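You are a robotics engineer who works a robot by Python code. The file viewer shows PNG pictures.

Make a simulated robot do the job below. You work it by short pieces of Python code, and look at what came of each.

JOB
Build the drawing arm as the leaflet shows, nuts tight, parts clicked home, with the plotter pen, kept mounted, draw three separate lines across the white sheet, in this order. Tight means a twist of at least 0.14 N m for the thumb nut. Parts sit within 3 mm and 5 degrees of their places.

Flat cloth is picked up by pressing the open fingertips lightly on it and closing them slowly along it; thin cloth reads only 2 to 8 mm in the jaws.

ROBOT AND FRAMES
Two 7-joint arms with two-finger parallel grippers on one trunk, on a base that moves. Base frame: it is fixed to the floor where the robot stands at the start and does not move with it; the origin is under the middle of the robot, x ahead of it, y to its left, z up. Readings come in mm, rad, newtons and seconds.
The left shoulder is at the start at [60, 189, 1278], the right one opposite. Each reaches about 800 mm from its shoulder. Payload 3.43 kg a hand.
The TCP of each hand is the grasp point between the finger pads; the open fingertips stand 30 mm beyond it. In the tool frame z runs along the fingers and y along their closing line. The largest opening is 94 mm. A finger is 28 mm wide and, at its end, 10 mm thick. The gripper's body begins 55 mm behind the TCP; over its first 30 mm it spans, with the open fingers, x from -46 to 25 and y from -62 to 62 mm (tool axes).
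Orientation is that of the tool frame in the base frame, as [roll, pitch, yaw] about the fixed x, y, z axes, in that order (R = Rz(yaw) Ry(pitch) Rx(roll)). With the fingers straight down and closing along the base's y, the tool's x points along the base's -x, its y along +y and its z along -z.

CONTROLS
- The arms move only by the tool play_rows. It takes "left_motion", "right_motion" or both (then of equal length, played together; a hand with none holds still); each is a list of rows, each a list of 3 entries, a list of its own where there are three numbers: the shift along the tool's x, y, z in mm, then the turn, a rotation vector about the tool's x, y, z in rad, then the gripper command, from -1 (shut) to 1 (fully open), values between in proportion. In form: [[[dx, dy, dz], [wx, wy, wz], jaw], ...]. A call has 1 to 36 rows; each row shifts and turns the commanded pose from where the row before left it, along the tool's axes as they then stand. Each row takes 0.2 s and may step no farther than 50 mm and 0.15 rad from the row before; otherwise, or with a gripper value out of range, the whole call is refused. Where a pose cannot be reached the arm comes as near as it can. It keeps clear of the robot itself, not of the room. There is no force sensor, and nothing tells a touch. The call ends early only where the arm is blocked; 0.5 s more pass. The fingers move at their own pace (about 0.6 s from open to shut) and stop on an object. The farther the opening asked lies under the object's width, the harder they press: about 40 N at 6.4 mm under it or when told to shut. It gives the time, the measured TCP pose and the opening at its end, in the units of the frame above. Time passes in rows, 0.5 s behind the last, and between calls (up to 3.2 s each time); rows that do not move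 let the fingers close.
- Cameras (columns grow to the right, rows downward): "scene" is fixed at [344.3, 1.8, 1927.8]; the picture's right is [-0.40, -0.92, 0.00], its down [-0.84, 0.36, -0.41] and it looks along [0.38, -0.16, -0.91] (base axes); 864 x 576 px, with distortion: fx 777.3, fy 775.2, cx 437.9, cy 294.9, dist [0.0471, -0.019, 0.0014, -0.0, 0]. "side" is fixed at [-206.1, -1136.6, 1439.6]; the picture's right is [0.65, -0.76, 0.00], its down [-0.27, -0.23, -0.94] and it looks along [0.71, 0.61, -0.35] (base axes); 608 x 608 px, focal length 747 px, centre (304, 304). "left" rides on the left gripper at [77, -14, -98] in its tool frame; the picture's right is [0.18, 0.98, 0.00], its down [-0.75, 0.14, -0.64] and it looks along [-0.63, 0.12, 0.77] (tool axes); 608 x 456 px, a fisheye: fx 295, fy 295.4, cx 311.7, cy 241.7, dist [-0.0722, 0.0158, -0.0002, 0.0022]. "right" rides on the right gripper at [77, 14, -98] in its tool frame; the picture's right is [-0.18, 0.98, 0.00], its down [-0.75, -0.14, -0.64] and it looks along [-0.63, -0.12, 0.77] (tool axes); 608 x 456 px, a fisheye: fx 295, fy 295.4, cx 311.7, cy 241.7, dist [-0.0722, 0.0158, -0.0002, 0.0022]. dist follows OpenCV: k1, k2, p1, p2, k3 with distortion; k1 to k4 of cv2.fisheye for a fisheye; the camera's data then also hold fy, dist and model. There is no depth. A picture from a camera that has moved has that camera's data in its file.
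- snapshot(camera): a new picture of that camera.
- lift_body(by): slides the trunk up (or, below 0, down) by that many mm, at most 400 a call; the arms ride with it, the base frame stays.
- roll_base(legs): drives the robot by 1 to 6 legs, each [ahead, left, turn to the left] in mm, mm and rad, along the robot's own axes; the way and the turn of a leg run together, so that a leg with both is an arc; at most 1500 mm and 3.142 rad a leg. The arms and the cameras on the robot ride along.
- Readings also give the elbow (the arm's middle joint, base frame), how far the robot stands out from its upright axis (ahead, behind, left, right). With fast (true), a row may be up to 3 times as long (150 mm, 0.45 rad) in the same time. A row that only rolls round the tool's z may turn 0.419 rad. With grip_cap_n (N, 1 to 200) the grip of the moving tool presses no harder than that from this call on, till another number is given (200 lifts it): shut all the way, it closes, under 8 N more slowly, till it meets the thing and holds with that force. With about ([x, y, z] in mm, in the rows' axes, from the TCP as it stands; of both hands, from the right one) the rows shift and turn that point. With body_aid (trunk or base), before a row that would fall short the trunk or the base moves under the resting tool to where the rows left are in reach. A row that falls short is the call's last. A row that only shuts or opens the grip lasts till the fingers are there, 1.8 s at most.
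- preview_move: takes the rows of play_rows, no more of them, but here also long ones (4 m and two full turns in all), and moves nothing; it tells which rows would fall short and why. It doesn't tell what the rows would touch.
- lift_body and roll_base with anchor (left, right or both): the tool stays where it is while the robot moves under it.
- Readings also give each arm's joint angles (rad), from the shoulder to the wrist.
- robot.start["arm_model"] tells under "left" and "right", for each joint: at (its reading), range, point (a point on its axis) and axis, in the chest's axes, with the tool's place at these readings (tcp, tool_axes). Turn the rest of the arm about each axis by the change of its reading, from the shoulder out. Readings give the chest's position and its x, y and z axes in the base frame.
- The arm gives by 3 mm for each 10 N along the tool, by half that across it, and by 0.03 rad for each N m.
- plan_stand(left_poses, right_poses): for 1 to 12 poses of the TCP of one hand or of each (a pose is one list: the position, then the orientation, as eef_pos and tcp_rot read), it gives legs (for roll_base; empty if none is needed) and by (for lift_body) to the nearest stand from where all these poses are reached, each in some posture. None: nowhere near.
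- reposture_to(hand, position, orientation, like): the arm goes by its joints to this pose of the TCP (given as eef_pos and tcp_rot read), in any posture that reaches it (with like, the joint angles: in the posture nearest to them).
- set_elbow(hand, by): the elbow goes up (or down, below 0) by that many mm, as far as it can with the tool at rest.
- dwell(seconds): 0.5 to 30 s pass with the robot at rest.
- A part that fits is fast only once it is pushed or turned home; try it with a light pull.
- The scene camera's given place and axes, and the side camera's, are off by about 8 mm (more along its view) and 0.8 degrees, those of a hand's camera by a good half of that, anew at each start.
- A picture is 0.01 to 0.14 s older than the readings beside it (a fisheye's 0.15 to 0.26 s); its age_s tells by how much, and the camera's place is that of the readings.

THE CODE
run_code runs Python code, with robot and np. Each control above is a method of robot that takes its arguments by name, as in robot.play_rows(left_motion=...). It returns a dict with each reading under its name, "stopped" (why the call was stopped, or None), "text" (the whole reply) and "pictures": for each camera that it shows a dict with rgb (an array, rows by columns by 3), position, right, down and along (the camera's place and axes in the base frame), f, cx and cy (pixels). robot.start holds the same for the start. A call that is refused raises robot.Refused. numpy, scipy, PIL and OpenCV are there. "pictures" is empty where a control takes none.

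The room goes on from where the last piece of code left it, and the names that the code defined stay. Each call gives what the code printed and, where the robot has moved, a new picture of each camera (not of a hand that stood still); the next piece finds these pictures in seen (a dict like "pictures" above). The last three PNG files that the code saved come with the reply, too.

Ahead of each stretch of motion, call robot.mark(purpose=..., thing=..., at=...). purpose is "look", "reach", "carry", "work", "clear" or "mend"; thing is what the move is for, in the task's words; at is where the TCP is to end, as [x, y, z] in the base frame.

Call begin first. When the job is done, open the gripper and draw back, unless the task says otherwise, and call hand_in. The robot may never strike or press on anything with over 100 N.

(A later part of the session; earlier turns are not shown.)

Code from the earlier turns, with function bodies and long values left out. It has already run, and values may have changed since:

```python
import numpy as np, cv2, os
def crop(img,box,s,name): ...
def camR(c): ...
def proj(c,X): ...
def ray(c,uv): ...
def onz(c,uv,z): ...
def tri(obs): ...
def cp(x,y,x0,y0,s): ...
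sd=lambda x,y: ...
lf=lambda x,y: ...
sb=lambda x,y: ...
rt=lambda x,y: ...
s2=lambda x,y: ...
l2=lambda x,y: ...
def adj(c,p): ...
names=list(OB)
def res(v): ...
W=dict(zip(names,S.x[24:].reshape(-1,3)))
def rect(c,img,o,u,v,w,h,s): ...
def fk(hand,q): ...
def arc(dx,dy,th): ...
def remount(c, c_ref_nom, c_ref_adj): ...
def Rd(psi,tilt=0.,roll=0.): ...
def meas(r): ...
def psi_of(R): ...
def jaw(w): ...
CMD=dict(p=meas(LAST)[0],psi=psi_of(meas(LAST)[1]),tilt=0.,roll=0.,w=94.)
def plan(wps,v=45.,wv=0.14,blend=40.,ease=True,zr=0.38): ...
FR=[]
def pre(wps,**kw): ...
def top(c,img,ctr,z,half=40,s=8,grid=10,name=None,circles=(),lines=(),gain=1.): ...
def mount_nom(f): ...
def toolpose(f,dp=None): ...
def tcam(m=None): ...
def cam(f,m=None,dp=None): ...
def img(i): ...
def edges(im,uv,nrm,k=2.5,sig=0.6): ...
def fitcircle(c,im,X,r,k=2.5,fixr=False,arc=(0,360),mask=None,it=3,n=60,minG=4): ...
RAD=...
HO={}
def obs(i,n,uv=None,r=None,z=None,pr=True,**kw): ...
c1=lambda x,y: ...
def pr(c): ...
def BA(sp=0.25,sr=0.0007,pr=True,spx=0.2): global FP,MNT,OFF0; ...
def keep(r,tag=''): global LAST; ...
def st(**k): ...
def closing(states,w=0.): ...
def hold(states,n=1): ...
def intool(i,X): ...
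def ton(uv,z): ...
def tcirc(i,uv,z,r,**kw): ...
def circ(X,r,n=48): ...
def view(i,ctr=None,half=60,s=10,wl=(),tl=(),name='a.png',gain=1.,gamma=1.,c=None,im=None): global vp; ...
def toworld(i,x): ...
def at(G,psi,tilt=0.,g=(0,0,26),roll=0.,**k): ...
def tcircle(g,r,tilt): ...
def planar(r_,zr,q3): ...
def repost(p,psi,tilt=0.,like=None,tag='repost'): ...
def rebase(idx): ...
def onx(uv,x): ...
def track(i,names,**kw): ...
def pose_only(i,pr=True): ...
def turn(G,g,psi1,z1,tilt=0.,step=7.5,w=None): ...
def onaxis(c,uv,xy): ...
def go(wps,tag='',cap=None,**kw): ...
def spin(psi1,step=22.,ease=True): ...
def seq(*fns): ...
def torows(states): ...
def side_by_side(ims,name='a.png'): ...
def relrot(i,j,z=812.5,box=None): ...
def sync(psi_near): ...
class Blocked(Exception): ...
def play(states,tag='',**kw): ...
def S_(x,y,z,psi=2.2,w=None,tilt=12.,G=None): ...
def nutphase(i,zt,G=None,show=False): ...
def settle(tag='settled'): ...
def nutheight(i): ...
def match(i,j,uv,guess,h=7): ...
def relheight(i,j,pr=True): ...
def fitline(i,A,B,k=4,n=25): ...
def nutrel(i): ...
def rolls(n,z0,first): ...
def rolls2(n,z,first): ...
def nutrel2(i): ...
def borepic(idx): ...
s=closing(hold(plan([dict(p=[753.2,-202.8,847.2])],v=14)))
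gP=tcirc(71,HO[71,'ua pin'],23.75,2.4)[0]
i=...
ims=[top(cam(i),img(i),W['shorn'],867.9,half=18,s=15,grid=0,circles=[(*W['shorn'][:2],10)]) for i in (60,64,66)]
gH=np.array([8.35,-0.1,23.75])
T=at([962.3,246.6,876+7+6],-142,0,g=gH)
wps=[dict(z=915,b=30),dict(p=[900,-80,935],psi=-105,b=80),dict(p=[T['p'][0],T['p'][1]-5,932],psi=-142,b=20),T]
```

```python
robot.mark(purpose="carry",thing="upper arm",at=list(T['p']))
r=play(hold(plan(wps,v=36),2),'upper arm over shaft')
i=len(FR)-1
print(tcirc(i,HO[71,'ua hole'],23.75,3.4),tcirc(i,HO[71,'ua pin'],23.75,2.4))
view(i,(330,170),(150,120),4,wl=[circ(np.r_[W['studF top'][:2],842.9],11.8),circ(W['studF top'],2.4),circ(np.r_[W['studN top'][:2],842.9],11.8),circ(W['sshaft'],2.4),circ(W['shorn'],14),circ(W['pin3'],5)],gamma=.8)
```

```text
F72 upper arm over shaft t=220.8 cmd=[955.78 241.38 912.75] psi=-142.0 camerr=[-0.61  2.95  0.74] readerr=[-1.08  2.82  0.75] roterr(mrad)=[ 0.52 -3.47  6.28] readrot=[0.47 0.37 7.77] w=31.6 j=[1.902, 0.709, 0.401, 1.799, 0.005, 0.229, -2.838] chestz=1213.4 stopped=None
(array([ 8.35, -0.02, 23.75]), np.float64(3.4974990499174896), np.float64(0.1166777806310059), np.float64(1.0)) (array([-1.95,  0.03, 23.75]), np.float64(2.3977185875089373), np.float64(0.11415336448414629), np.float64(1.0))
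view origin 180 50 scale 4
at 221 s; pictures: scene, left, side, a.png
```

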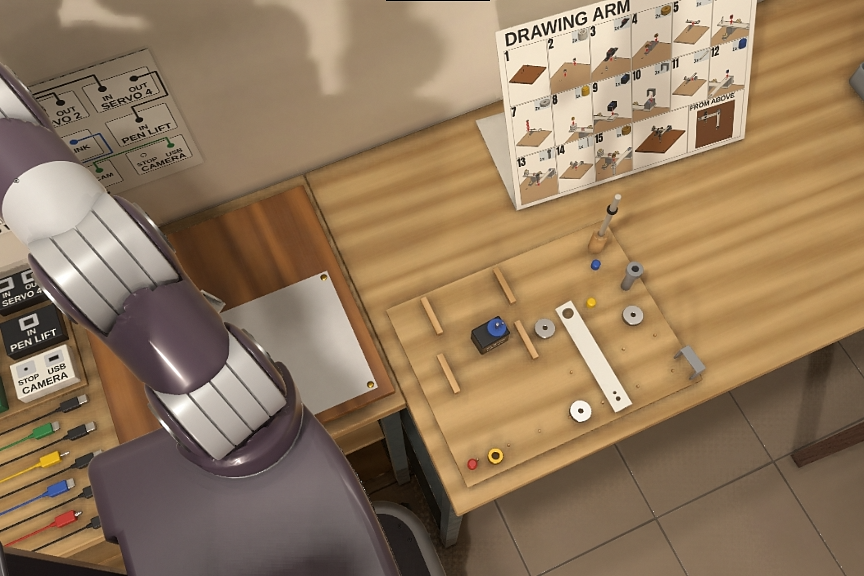

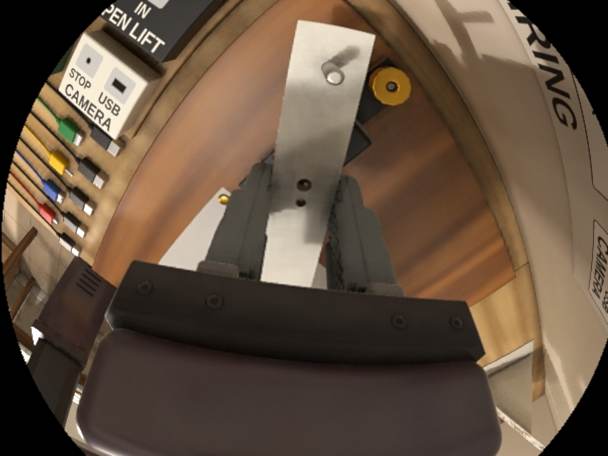

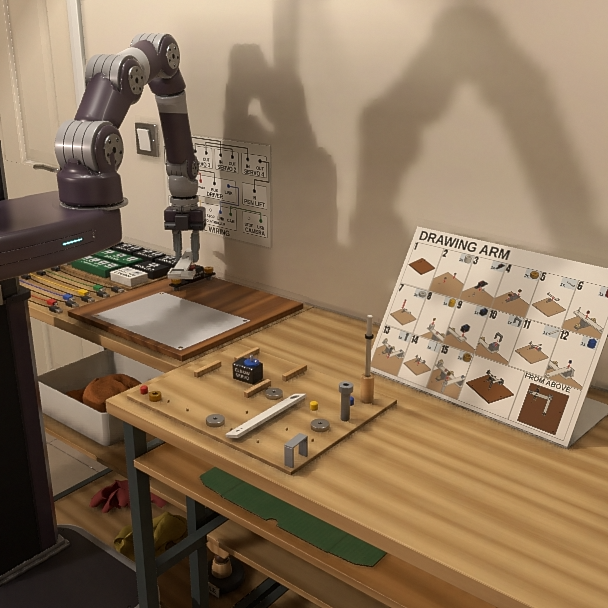

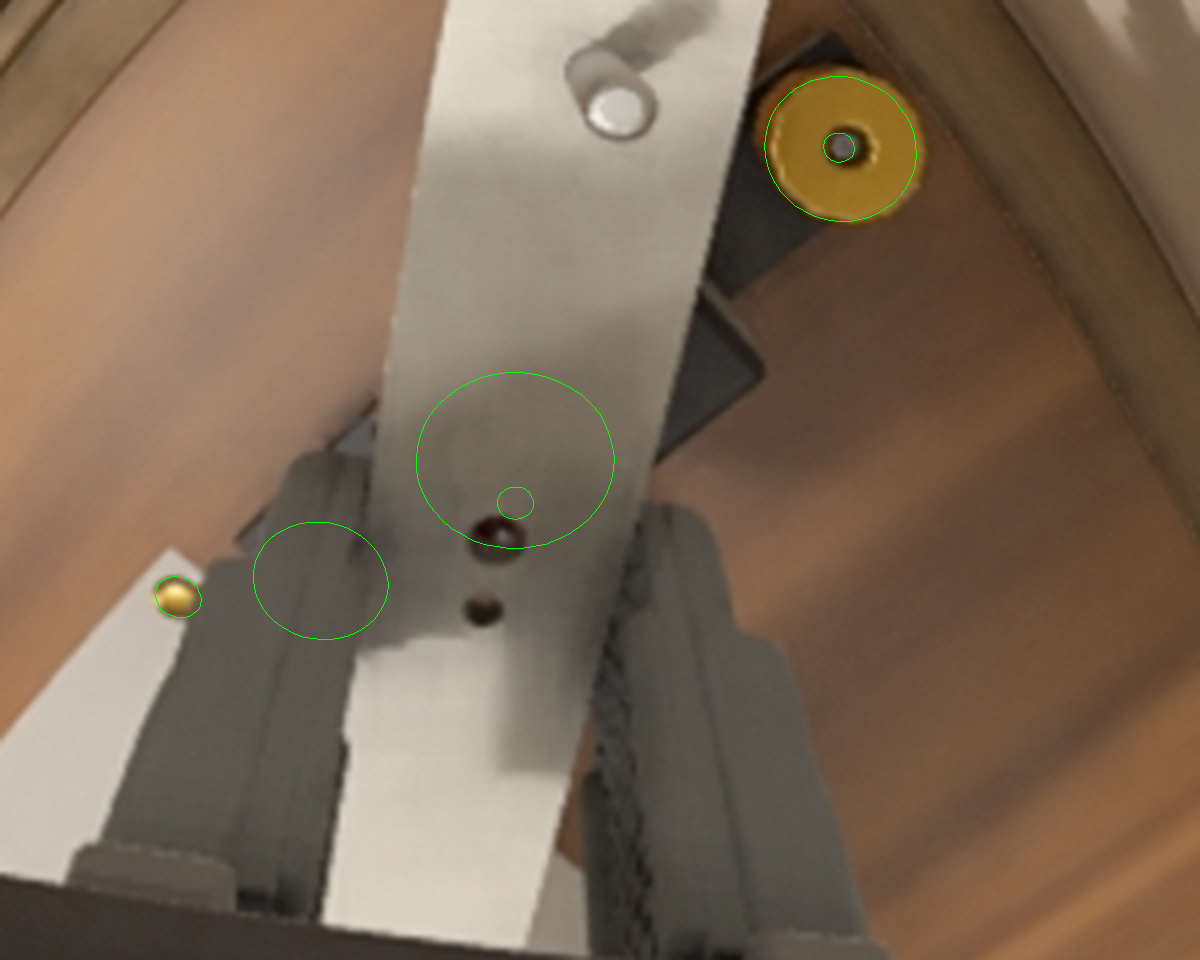

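```python
i=72
obs(i,'studF top',k=3); obs(i,'pin3',k=2,arc=(-60,170)); 
X=fitcircle(cam(i),img(i),np.r_[W['studF top'][:2],842.9],11.8,k=3); print(X)
pose_only(i)
gH=np.array([8.35,-0.03,23.75])
print('hole',toworld(i,gH),'pin hole',toworld(i,[-1.75,0.02,23.75]), 'shaft',W['sshaft'])
print(FR[72]['r']['robot x, y, heading'],FR[72]['r']["left joints allow a turn about the tool's z of"])
pin=W['shorn']+[10*np.cos(np.radians(-142)),10*np.sin(np.radians(-142)),4.7]
view(i,(303,190),(30,30),14,wl=[circ(pin,1.3),circ(W['sshaft'],2.4)],gamma=.6)
```

```text
72 studF top [1029.35  249.65  841.3 ] r 2.60 e 0.22 ok 1.00 [390.12  85.04]
72 pin3 [875.62 255.34 812.55] r 4.02 e 0.24 ok 1.00 [222.96 197.49]
(array([1029.5 ,  248.87,  842.9 ]), np.float64(12.106660548033172), np.float64(0.2221547557102947), np.float64(1.0))
dp [-0.79 -1.14 -0.78] true-cmd [-1.4   1.82 -0.04] res [-0.26 -0.26  0.44  0.34]
hole [960.97 248.42 888.98] pin hole [953.1  242.09 888.95] shaft [962.3  246.62 876.05]
[427.1, 171.0, -1.543] [0.175, -5.76]
view origin 273 160 scale 14
at 221 s; pictures: a.png
```

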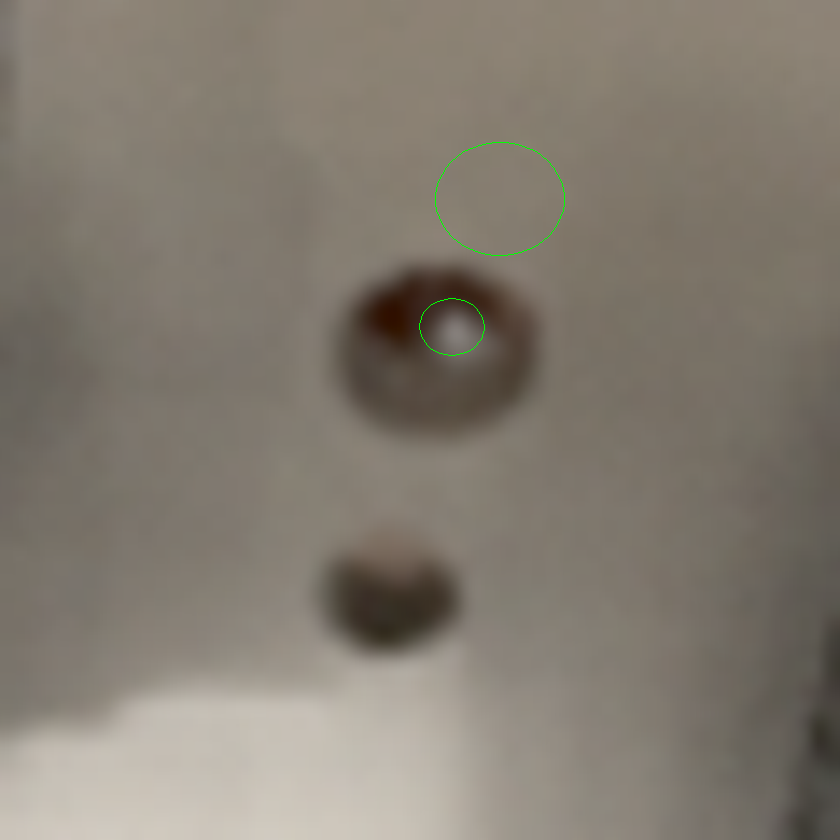

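```python
P=CMD['p']+[1.3,-1.75,0]
robot.mark(purpose="carry",thing="upper arm",at=[P[0],P[1],893])
s=np.array([st(p=P+[0,0,-2],psi=-142.3),st(p=P+[0,0,-5],psi=-142.3),st(p=P+[0,0,-8],psi=-142.3),st(p=P+[0,0,-11],psi=-142.3),st(p=P+[0,0,-13],psi=-142.3)])
r=play(hold(s,2),'ua on shaft')
i=len(FR)-1
obs(i,'studF top',k=3); pose_only(i); print(tcirc(i,HO[71,'ua hole'],23.75,3.4),tcirc(i,HO[71,'ua pin'],23.75,2.4))
print('hole',toworld(i,gH))
view(i,(303,190),(30,30),14,wl=[circ(pin,1.3),circ(W['sshaft'],2.4)],gamma=.6)
```

```text
F73 ua on shaft t=222.3 cmd=[957.08 239.63 899.75] psi=-142.3 camerr=[-1.23  1.82  1.16] readerr=[-1.18  0.17  0.15] roterr(mrad)=[ 1.45 -0.04  3.33] readrot=[ 1.55 -1.33  5.01] w=31.6 j=[1.892, 0.745, 0.408, 1.775, -0.002, 0.211, -2.829] chestz=1213.4 stopped=None
Traceback (most recent call last):
  File "code109", line 6, in <module>
    obs(i,'studF top',k=3); pose_only(i); print(tcirc(i,HO[71,'ua hole'],23.75,3.4),tcirc(i,HO[71,'ua pin'],23.75,2.4))
    ~~~^^^^^^^^^^^^^^^^^^^
  File "code15", line 42, in obs
    c=cam(i); z=W[n][2] if z is None else z
  File "code15", line 18, in cam
    p,R=toolpose(f,dp); c=tcam(m); c['position']=p+R@c['position']; c['right'],c['down'],c['along']=(R@camR(c)).T; return c
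                          ~~~~^^^
  File "code15", line 14, in tcam
    c={k:P['left'][k] for k in ('f','fy','cx','cy','dist','model')}; c['position']=MP0+m[:3]
         ~^^^^^^^^
IndexError: only integers, slices (`:`), ellipsis (`...`), numpy.newaxis (`None`) and integer or boolean arrays are valid indices
at 222 s; pictures: scene, left, side
```

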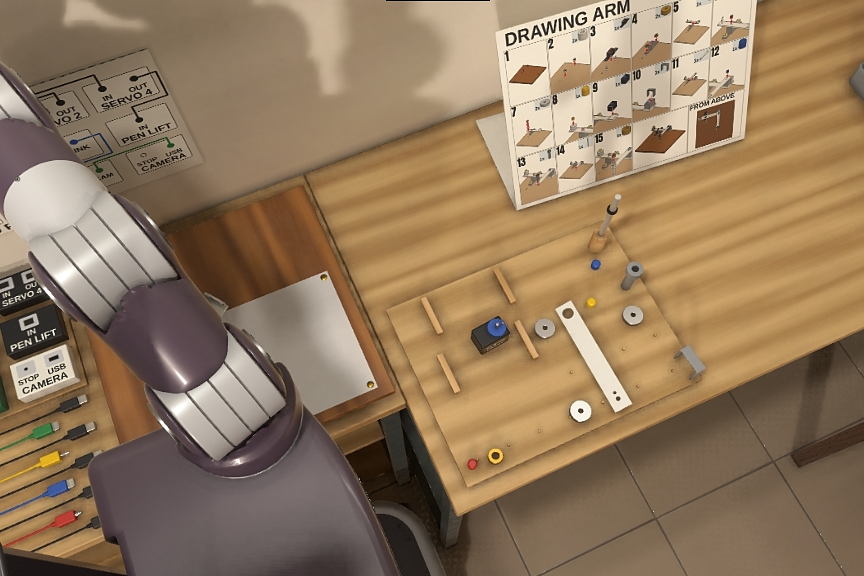

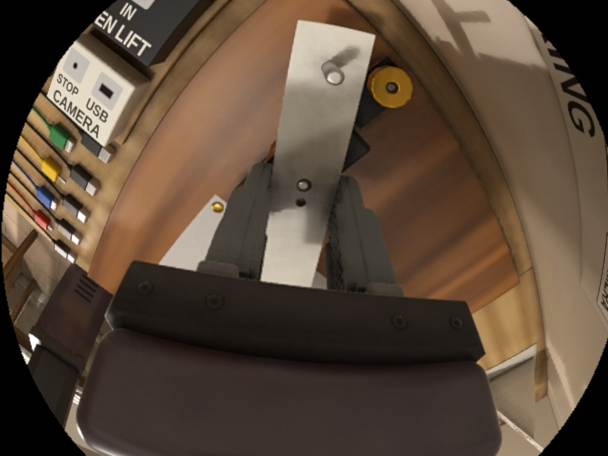

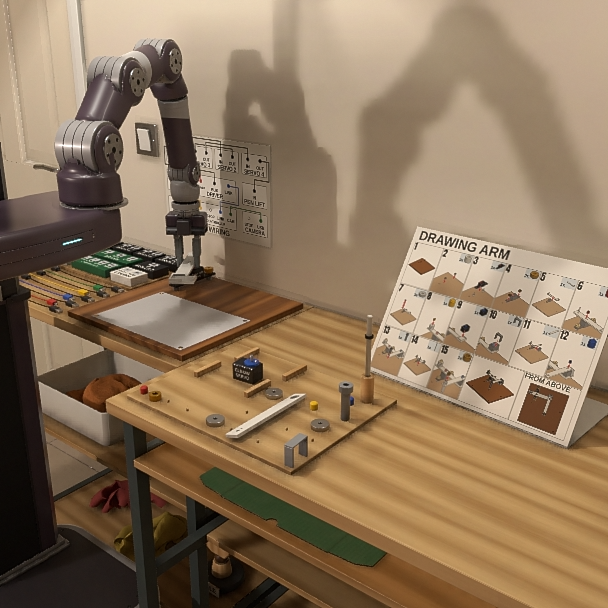

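```python
P=robot.start['pictures']
import types
used=set()
for n,f in list(globals().items()):
    if isinstance(f,types.FunctionType) and f.__globals__ is globals():
        def names(co):
            o=set(co.co_names)
            for k in co.co_consts:
                if isinstance(k,types.CodeType): o|=names(k)
            return o
        used|=names(f.__code__)
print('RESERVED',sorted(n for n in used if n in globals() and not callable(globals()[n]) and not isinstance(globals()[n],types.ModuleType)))
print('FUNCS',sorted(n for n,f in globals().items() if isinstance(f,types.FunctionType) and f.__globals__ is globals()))
i=len(FR)-1
obs(i,'studF top',k=3); obs(i,'pin3',k=3); pose_only(i); print(tcirc(i,HO[71,'ua hole'],23.75,3.4),tcirc(i,HO[71,'ua pin'],23.75,2.4))
print('hole',toworld(i,gH))
view(i,(303,190),(30,30),14,wl=[circ(pin,1.3),circ(W['sshaft'],2.4)],gamma=.6)
```

```text
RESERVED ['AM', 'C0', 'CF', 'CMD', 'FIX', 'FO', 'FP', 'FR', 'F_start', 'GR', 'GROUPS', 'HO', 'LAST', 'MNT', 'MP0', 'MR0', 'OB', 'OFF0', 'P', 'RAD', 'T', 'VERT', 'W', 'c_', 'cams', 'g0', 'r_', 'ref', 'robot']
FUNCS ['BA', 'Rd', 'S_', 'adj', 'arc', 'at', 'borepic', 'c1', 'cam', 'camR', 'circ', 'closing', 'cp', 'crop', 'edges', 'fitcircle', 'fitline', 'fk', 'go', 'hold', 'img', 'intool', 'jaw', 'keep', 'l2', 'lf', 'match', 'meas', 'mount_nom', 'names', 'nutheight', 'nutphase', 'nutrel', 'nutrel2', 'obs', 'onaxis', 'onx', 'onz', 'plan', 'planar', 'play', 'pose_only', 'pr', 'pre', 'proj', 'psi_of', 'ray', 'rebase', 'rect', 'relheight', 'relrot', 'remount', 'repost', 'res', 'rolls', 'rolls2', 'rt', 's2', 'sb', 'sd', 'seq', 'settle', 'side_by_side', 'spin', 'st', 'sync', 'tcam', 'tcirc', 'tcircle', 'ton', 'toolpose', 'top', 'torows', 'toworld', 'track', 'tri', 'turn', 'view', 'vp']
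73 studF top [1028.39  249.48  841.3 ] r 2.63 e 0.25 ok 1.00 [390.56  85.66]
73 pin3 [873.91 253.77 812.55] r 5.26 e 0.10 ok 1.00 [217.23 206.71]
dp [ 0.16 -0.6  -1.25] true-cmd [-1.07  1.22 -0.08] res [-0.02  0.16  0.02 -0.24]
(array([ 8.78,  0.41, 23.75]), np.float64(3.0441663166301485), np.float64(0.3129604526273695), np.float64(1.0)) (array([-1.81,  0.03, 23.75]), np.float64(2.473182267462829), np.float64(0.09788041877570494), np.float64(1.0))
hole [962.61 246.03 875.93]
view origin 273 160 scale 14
at 222 s; pictures: a.png
```

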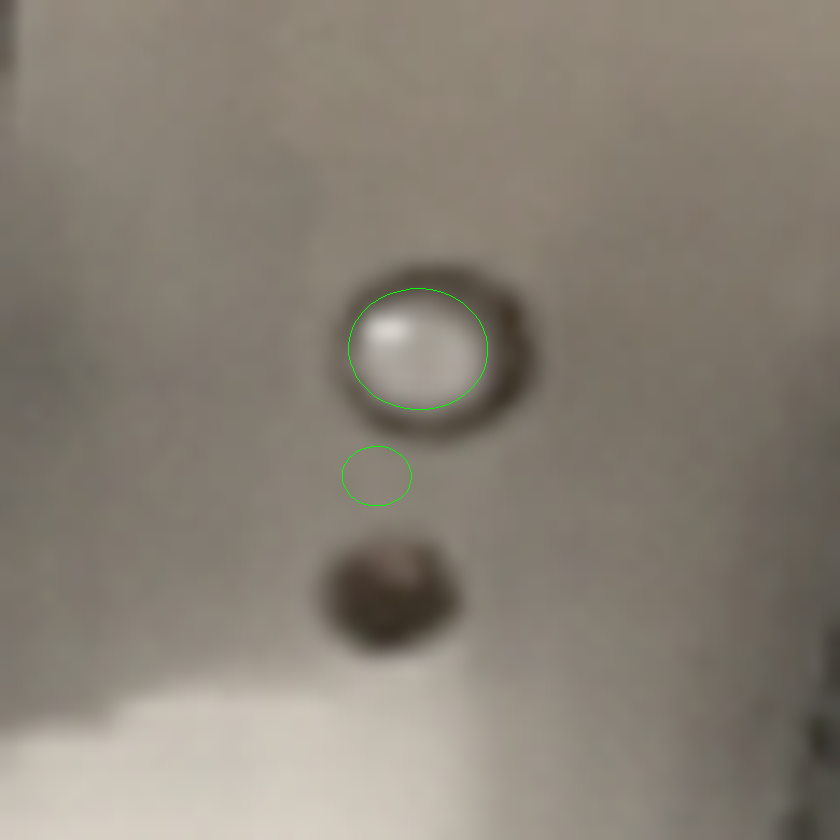

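```python
Q=CMD['p']+[-0.2,0.3,0]
robot.mark(purpose="work",thing="upper arm",at=[Q[0],Q[1],893])
s=np.array([st(p=np.r_[Q[:2],z]) for z in (897.5,895,892.5,890.5,888.5)])
r=play(hold(s,2),'ua pressed')
i=len(FR)-1
obs(i,'studF top',k=3); obs(i,'pin3',k=3); pose_only(i); print(tcirc(i,HO[71,'ua pin'],23.75,2.4))
print('hole',toworld(i,gH))
view(i,(303,190),(30,30),14,wl=[circ(pin,1.3),circ(W['sshaft'],2.4)],gamma=.6)
```

```text
F74 ua pressed t=223.8 cmd=[956.88 239.93 888.5 ] psi=-142.3 camerr=[-1.82  1.99  5.41] readerr=[-1.98  0.87  5.3 ] roterr(mrad)=[ 2.58 -4.67  4.18] readrot=[ 0.58 -3.35  5.01] w=31.6 j=[1.894, 0.766, 0.415, 1.759, -0.003, 0.195, -2.827] chestz=1214.4 stopped=None
74 studF top [1028.32  249.77  841.3 ] r 2.57 e 0.28 ok 1.00 [394.72  87.61]
74 pin3 [873.66 252.03 812.55] r 5.16 e 0.33 ok 1.00 [217.15 213.52]
dp [ 0.14 -0.13 -1.06] true-cmd [-1.69  1.85  4.35] res [ 0.34  0.74 -0.65 -1.  ]
(array([-2.3 , -0.02, 23.75]), np.float64(2.0947484716435705), np.float64(0.15604074573040239), np.float64(1.0))
hole [961.95 246.99 869.16]
view origin 273 160 scale 14
at 224 s; pictures: scene, left, side, a.png
```

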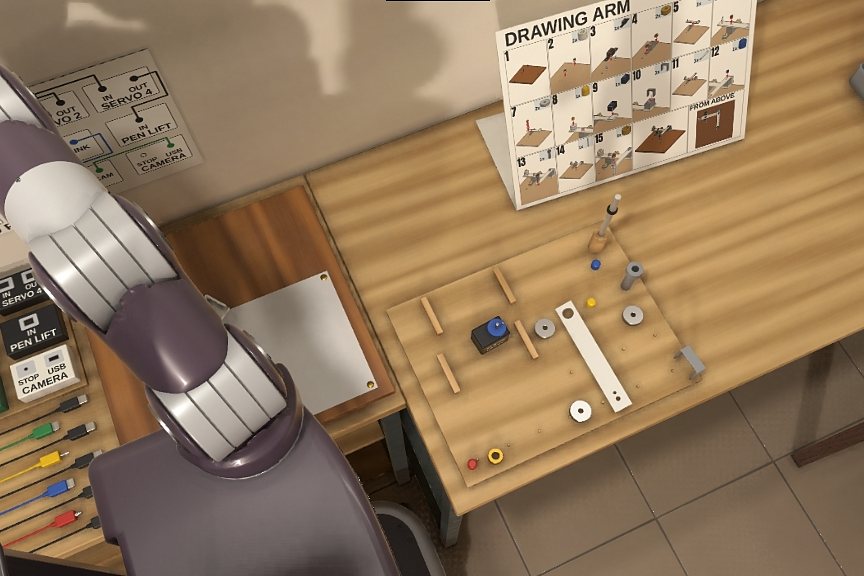

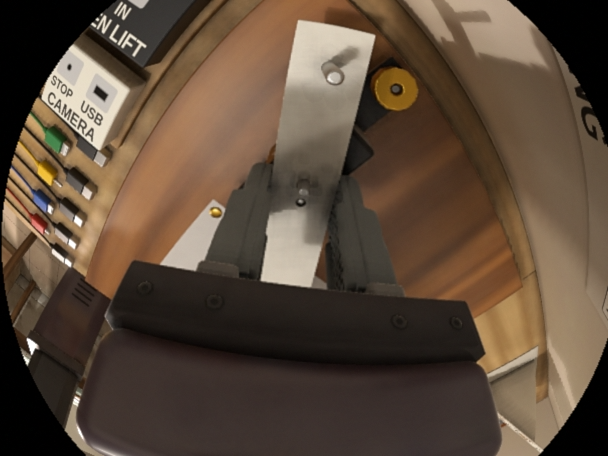

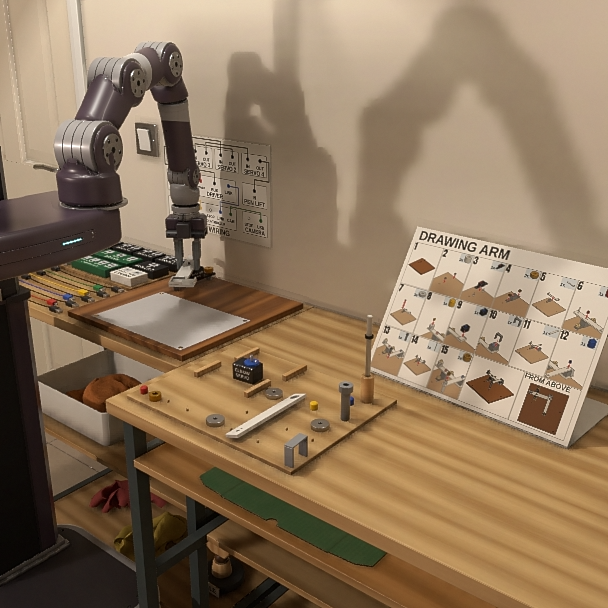

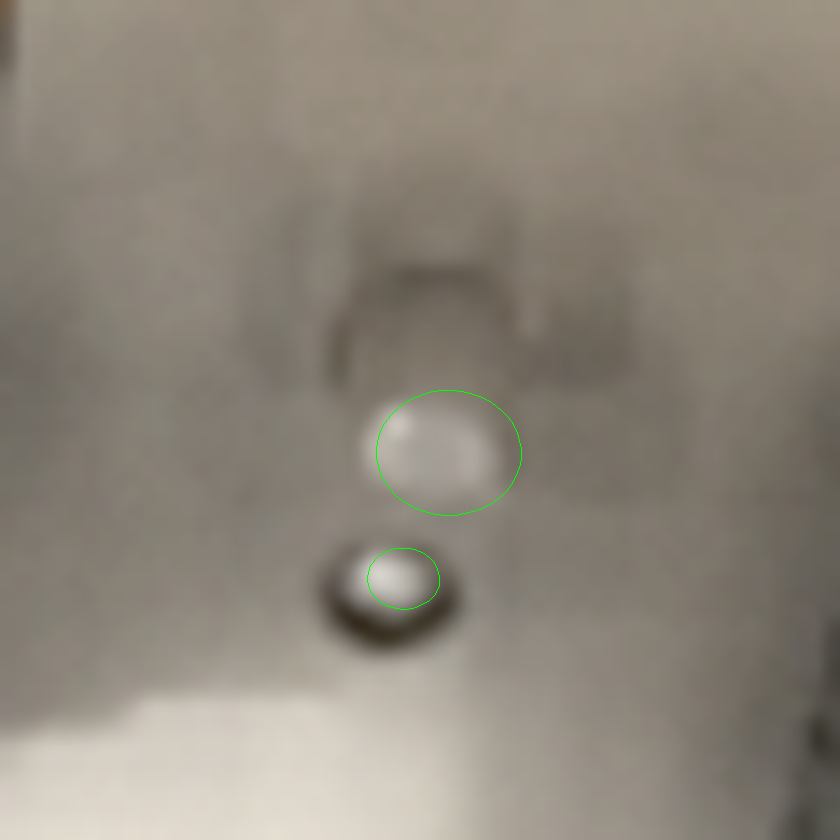

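```python
s=np.array([st(p=np.r_[Q[:2],z]) for z in (892,895.3)])
r=play(hold(s,2),'ua pull')
i=len(FR)-1
obs(i,'studF top',k=3); obs(i,'pin3',k=3); pose_only(i)
print('hole',toworld(i,gH))
side_by_side([view(j,(303,190),(30,30),10,gamma=.6,name=None) for j in (73,74,75)])
```

```text
F75 ua pull t=224.7 cmd=[956.88 239.93 895.3 ] psi=-142.3 camerr=[-1.89  2.24 -2.09] readerr=[-1.88  0.87 -1.4 ] roterr(mrad)=[ 3.89 -3.13  5.57] readrot=[ 1.55 -1.33  5.01] w=31.6 j=[1.894, 0.759, 0.417, 1.766, -0.003, 0.195, -2.829] chestz=1214.5 stopped=None
75 studF top [1028.69  248.84  841.3 ] r 3.19 e 0.27 ok 1.00 [397.32  89.26]
75 pin3 [874.19 252.52 812.55] r 5.06 e 0.27 ok 1.00 [217.29 213.2 ]
dp [-0.16  0.25 -1.15] true-cmd [-2.05  2.49 -3.24] res [ 0.08  0.32 -0.2  -0.46]
hole [961.5  247.67 868.36]
view origin 273 160 scale 10
view origin 273 160 scale 10
view origin 273 160 scale 10
at 225 s; pictures: scene, side, a.png
```

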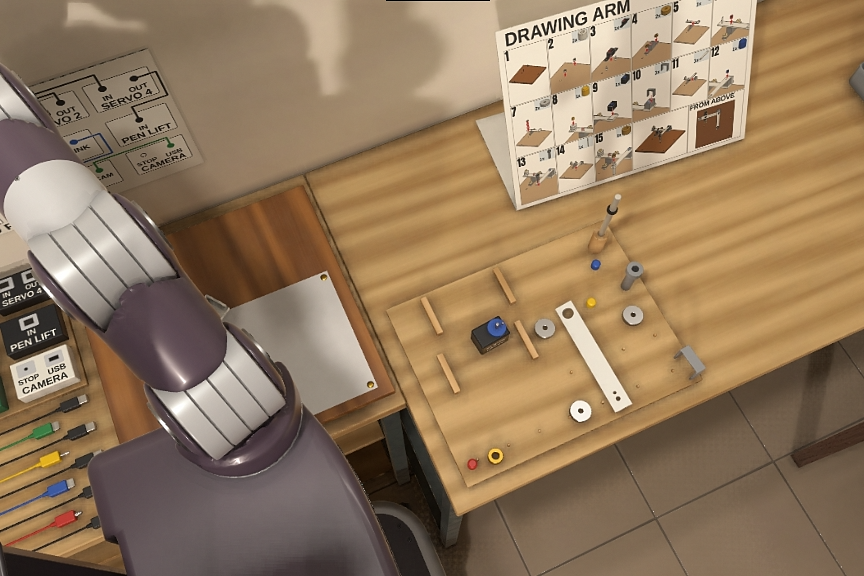

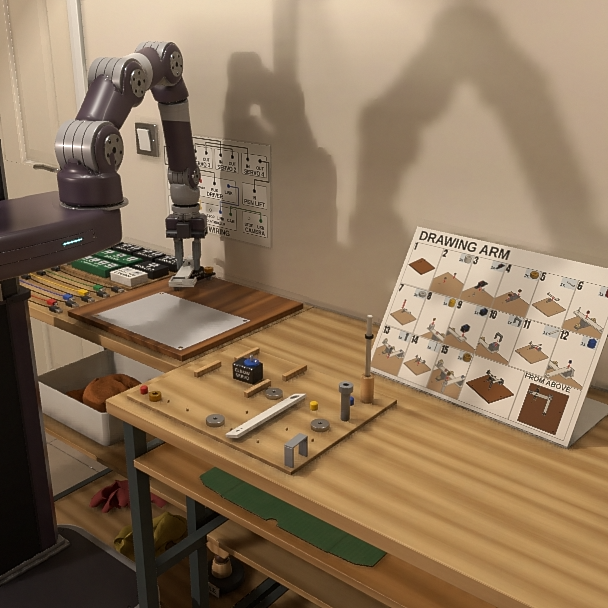

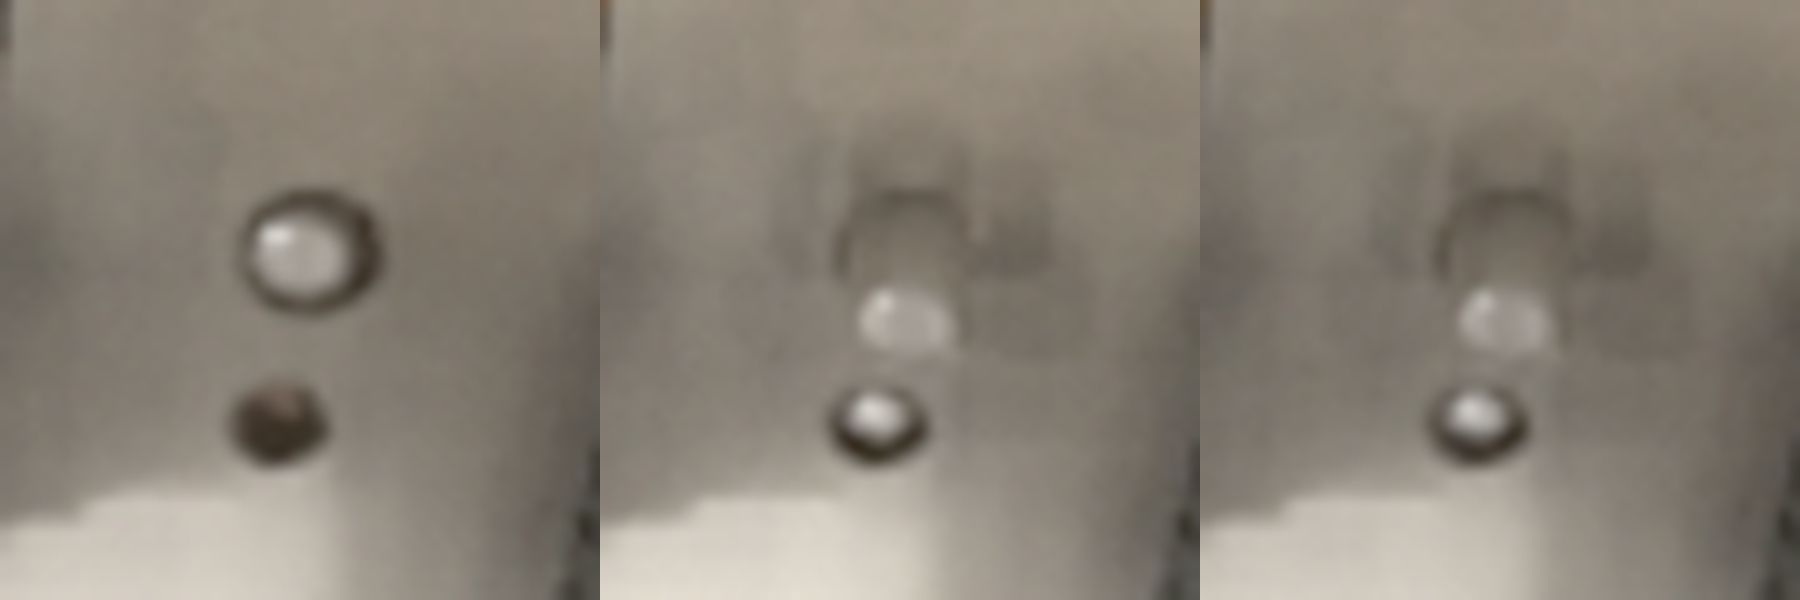

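```python
robot.mark(purpose="work",thing="upper arm",at=[962.6,237.3,893])
G0_=(CMD['p']+CMD['R']@gH)[:2]+[0.4,-0.5]; G1_=np.array([963.0,245.6])
out=[]
for t in (0.04,.14,.27,.40,.53,.66,.79,.91,.98,1):
    a=at(np.r_[G0_+(G1_-G0_)*t,869.0],-142.3+t*(142.3-87.8),0,g=gH); out.append(st(p=a['p'],psi=a['psi']))
r=play(hold(np.array(out),2),'ua swung')
i=len(FR)-1
view(i,(303,170),(200,150),3,wl=[circ(np.r_[W['studF top'][:2],842.9],11.8),circ(np.r_[W['studN top'][:2],842.9],11.8),circ(W['sshaft'],2.4),circ(W['pin3'],5)],gamma=.8)
```

```text
F76 ua swung t=227.2 cmd=[963.35 237.26 892.75] psi=-87.8 camerr=[-1.11  1.06  0.76] readerr=[ 0.95  0.24 -0.15] roterr(mrad)=[3.49 1.65 4.77] readrot=[2.98 0.53 3.81] w=31.6 j=[1.878, 0.768, 0.417, 1.737, -0.014, 0.216, -1.85] chestz=1214.7 stopped=None
view origin 103 20 scale 3
at 227 s; pictures: scene, left, side, a.png
```

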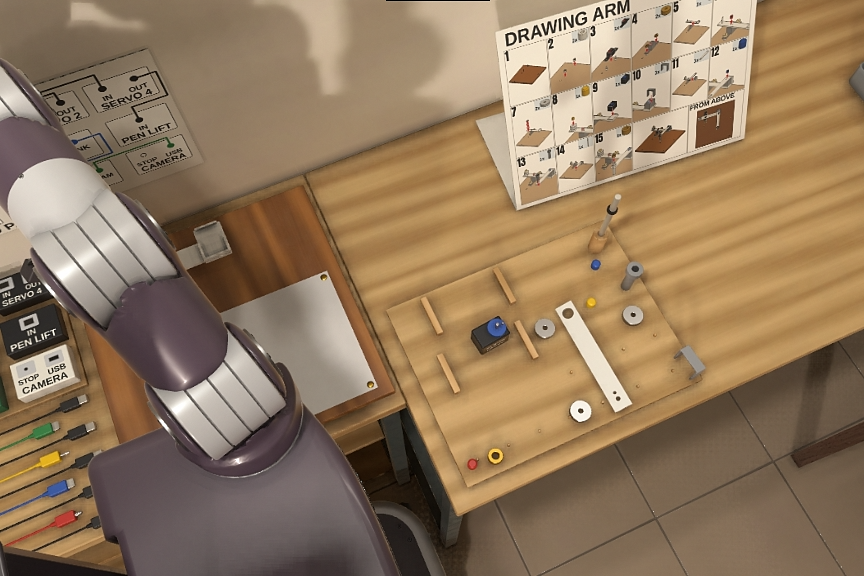

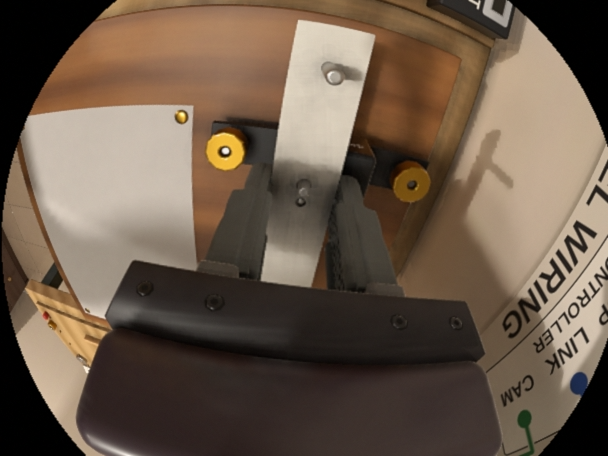

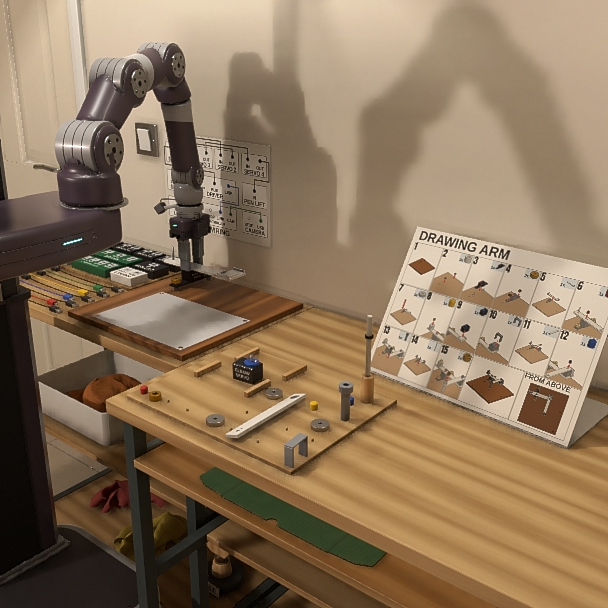

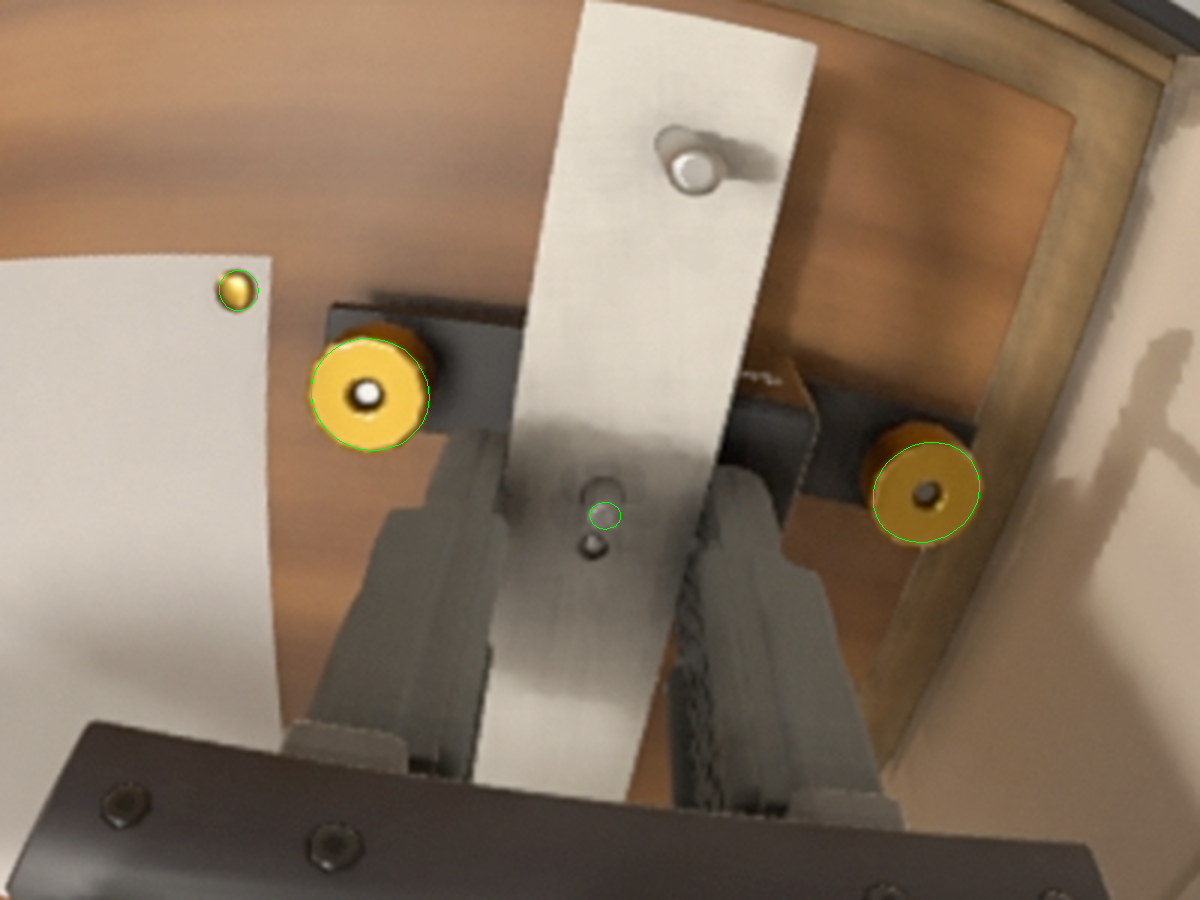

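```python
i=76
obs(i,'studF top',k=3); obs(i,'studN top',k=3); obs(i,'pin3',k=3); pose_only(i)
X=fitcircle(cam(i),img(i),toworld(i,intool(71,W['post'])),2.4); print('post',X); W['post2']=X[0]; RAD['post2']=2.4
SH=np.array([620.,118.])
def arcto(p1,psi1,zc,tilt=0.,w=None,rmin=335.,up=None,n=4,b0=25,b1=25,w0=None,roll=0.):
    p0=CMD['p']; p1=np.array(p1,float); d0=p0[:2]-SH; d1=p1[:2]-SH
    a0,a1=np.arctan2(d0[1],d0[0]),np.arctan2(d1[1],d1[0]); r0,r1=np.linalg.norm(d0),np.linalg.norm(d1)
    zc0,zc1=(zc,zc) if np.isscalar(zc) else zc
    wps=[dict(z=zc0,b=b0,**({} if w0 is None else dict(w=w0)))]
    for t in np.arange(1,n)/n:
        a=a0+(a1-a0)*t; rr=max(r0+(r1-r0)*t-(np.sin(np.pi*t)*max(0,(r0+r1)/2-rmin)*.6),rmin)
        wps.append(dict(p=np.r_[SH+rr*np.array([np.cos(a),np.sin(a)]),zc0+(zc1-zc0)*t],psi=CMD['psi']+(psi1-CMD['psi'])*t,tilt=CMD['tilt']+(tilt-CMD['tilt'])*t,roll=CMD['roll']+(roll-CMD['roll'])*t,b=150,**({} if w is None else dict(w=w))))
    wps.append(dict(p=np.r_[p1[:2],zc1],psi=psi1,tilt=tilt,roll=roll,b=b1)); wps.append(dict(p=p1))
    return wps
robot.mark(purpose="reach",thing="red cap",at=[526,-126.5,866])
s=seq(lambda:np.array([st(w=42),st(w=42)]),lambda:hold(plan(arcto([526,-126.5,866],-100,(935,915),w=26,rmin=320)),2))
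print(len(s)); print(robot.preview_move(left_motion=torows(s))['text'])
r=play(s,'over red cap')
i=len(FR)-1
view(i,W['rcap'],(110,90),5,wl=[circ(W['rcap'],6.5),circ(W['collar'],10.5)])
```

```text
76 studF top [1029.17  248.16  841.3 ] r 3.40 e 0.10 ok 1.00 [411.6  184.63]
76 studN top [915.4  244.83 841.19] r 2.12 e 0.11 ok 1.00 [225.08 150.55]
76 pin3 [874.35 253.57 812.55] r 5.29 e 0.10 ok 1.00 [181.  116.5]
dp [ 0.41 -0.25 -1.73] true-cmd [-0.7   0.82 -0.97] res [-0.07 -0.49  0.19  0.37 -0.07  0.06]
post (array([959.24, 304.45, 902.1 ]), np.float64(2.4278005811954078), np.float64(0.22854813410609473), np.float64(1.0))
24
every row is in reach
F77 over red cap t=233.2 cmd=[ 526.  -126.5  866. ] psi=-100.0 camerr=[-1.48  0.79 -1.12] readerr=[-0.2  0.1  0.4] roterr(mrad)=[ 6.77 -2.9   6.22] readrot=[ 3.5  -3.23  7.73] w=26.6 j=[-0.398, 0.763, 0.52, 2.028, 0.007, -0.166, 0.194] chestz=1217.0 stopped=None
view origin 194 88 scale 5
at 233 s; pictures: scene, left, side, a.png
```

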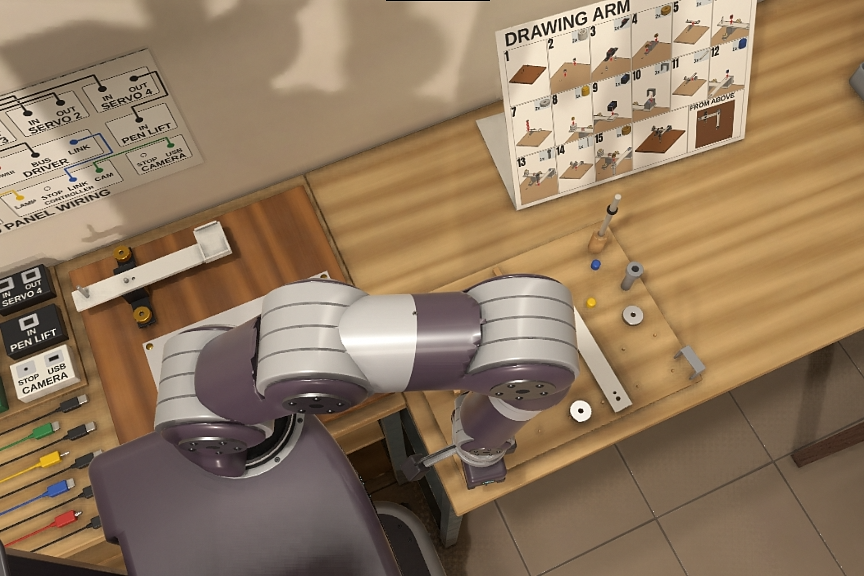

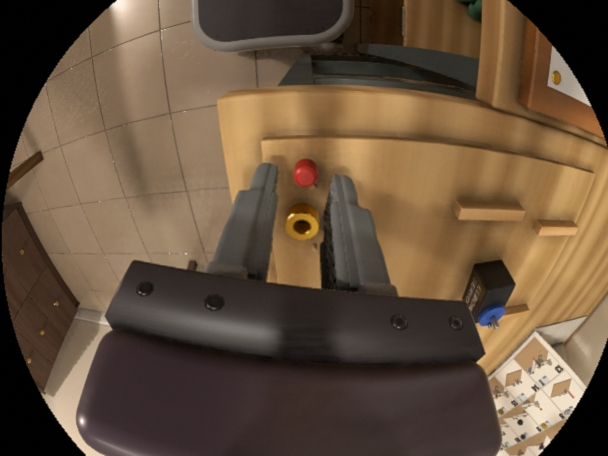

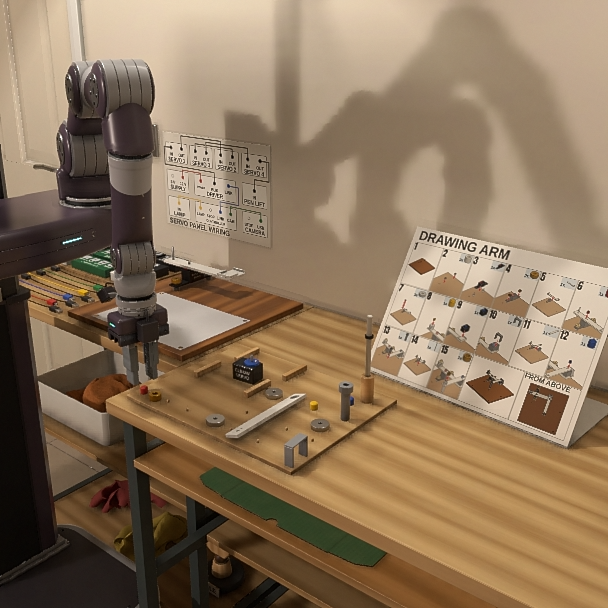

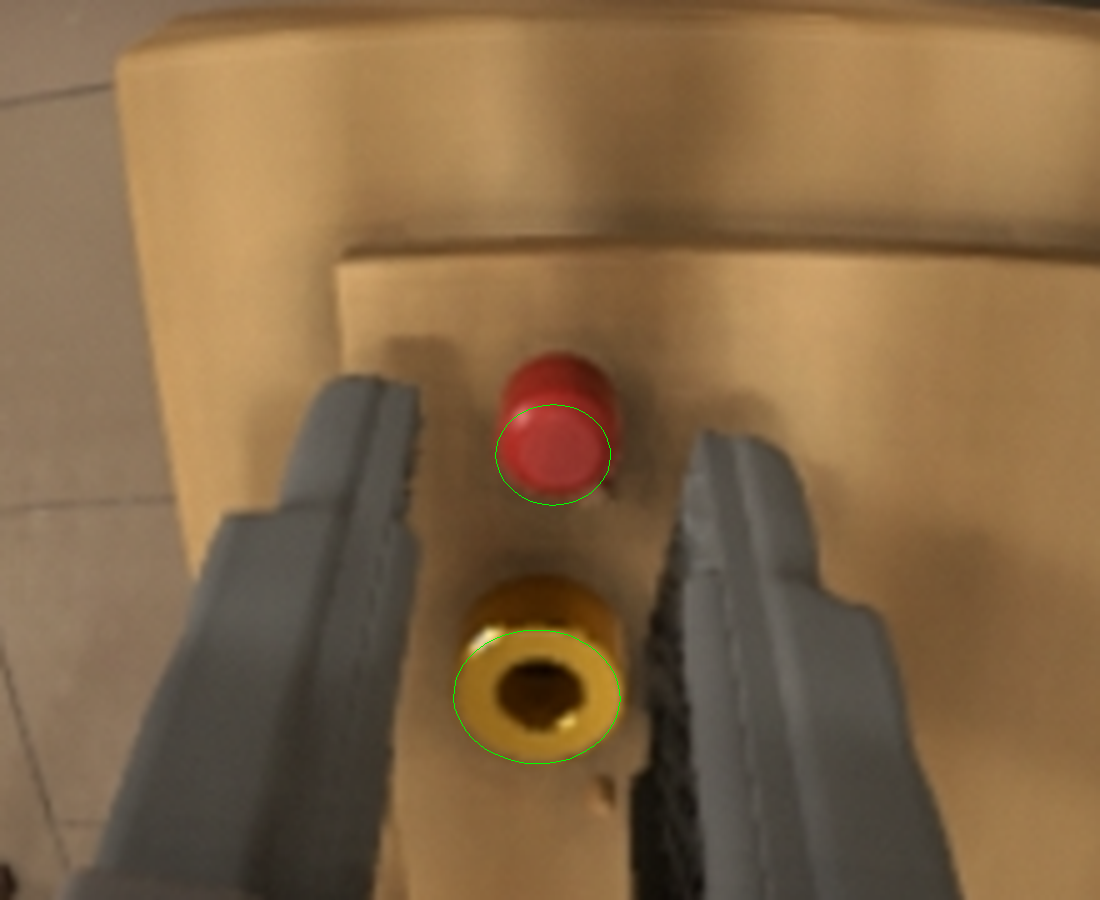

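```python
i=77; c=cam(i)
obs(i,'collar'); 
Xb=fitcircle(c,img(i),[526,-126.3,806],7,k=3,arc=(10,150)); print('foot',Xb)
Xb2=fitcircle(c,img(i),Xb[0],7,k=2,arc=(10,150),fixr=True); print('foot',Xb2)
Xt=fitcircle(c,img(i),onz(c,vp(558,455),816.5),4.8,k=2,minG=1.5); print('top',Xt)
print('height by axis',onaxis(c,proj(c,Xt[0])[0],Xb[0][:2]))
print('peg',onz(c,vp(607,488),809),onz(c,vp(600,800),809))
print(intool(i,Xt[0]))
view(i,W['rcap'],(25,30),16,wl=[circ(Xb[0],Xb[1]),circ(Xt[0],Xt[1]),circ(np.r_[Xb[0][:2],814.5],Xb[1])])
```

```text
77 collar [ 524.34 -159.9   818.02] r 10.37 e 0.11 ok 1.00 [301.51 226.65]
foot (array([ 526.52, -125.01,  806.  ]), np.float64(6.711450858833661), np.float64(0.11181842741145022), np.float64(1.0))
foot (array([ 526.49, -125.38,  806.  ]), 7, np.float64(0.10359860128105144), np.float64(1.0))
top (array([ 526.44, -125.91,  816.5 ]), np.float64(4.845852687558121), np.float64(0.1561824798019199), np.float64(1.0))
height by axis [ 526.45 -125.01  818.26]
peg [ 532.44 -135.07  809.  ] [ 532.6 -185.   809. ]
[-0.22  1.85 48.38]
view origin 279 148 scale 16
at 233 s; pictures: a.png
```

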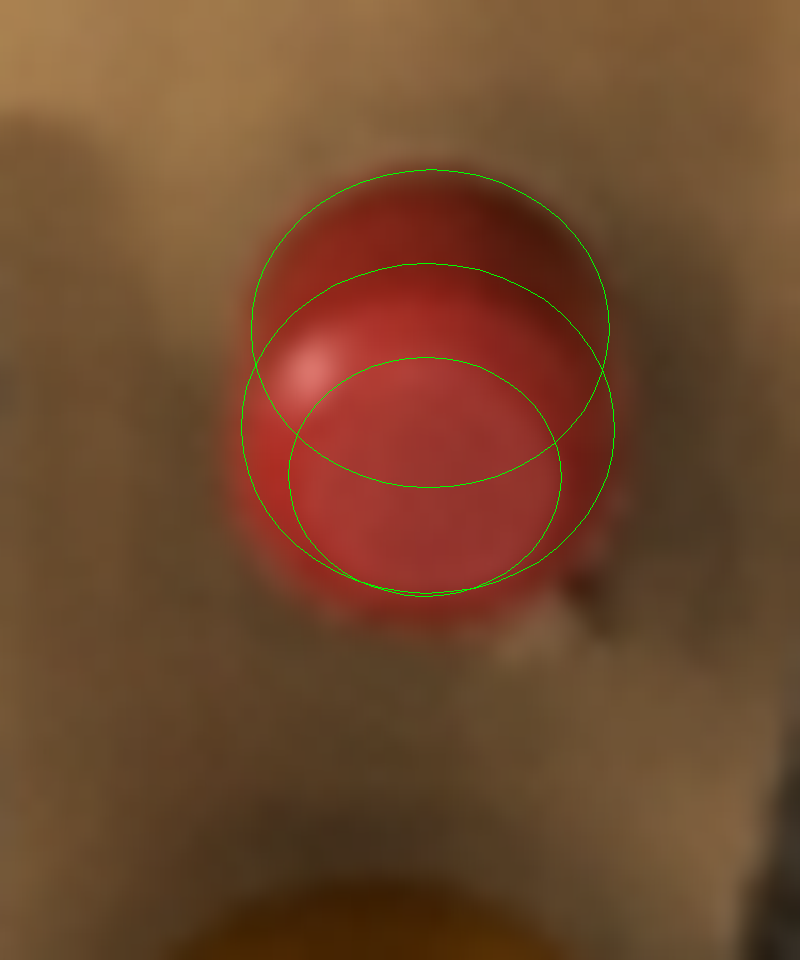

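```python
W['rcap']=np.array([526.3,-125.6,818.]); 
def corr(i,X):
    "command xy that brings the tool's axis over X (X measured with cam(i))"
    p,R=toolpose(FR[i]); return FR[i]['cmd']['p'][:2]+(np.array(X)[:2]-p[:2])
Q=corr(77,[526.45,-125.2]); print(Q)
robot.mark(purpose="reach",thing="red cap",at=[Q[0],Q[1],840.8])
s=closing(hold(plan([dict(p=np.r_[Q,840.8])],v=13)))
r=play(hold(s),'grip red cap',grip_cap_n=40)
i=len(FR)-1
Xt=tcirc(i,(303,198),23,4.85,k=4,minG=1.5); print(Xt)
view(i,(303,195),(45,45),10,tl=[circ(Xt[0],Xt[1]),circ(Xt[0]+[0,0,12],7)])
```

```text
[ 527.93 -125.99]
F78 grip red cap t=235.0 cmd=[ 527.93 -125.99  840.8 ] psi=-100.0 camerr=[-0.49 -0.85  0.03] readerr=[-1.33 -0.71  1.3 ] roterr(mrad)=[-1.61 -0.38  5.76] readrot=[-1.7   1.91  6.74] w=12.6 j=[-0.391, 0.838, 0.545, 1.969, 0.005, -0.213, 0.188] chestz=1217.0 stopped=None
(array([ 0.87,  1.42, 23.  ]), np.float64(5.294981630988021), np.float64(0.29100570371733814), np.float64(1.0))
view origin 258 150 scale 10
at 235 s; pictures: scene, left, side, a.png
```

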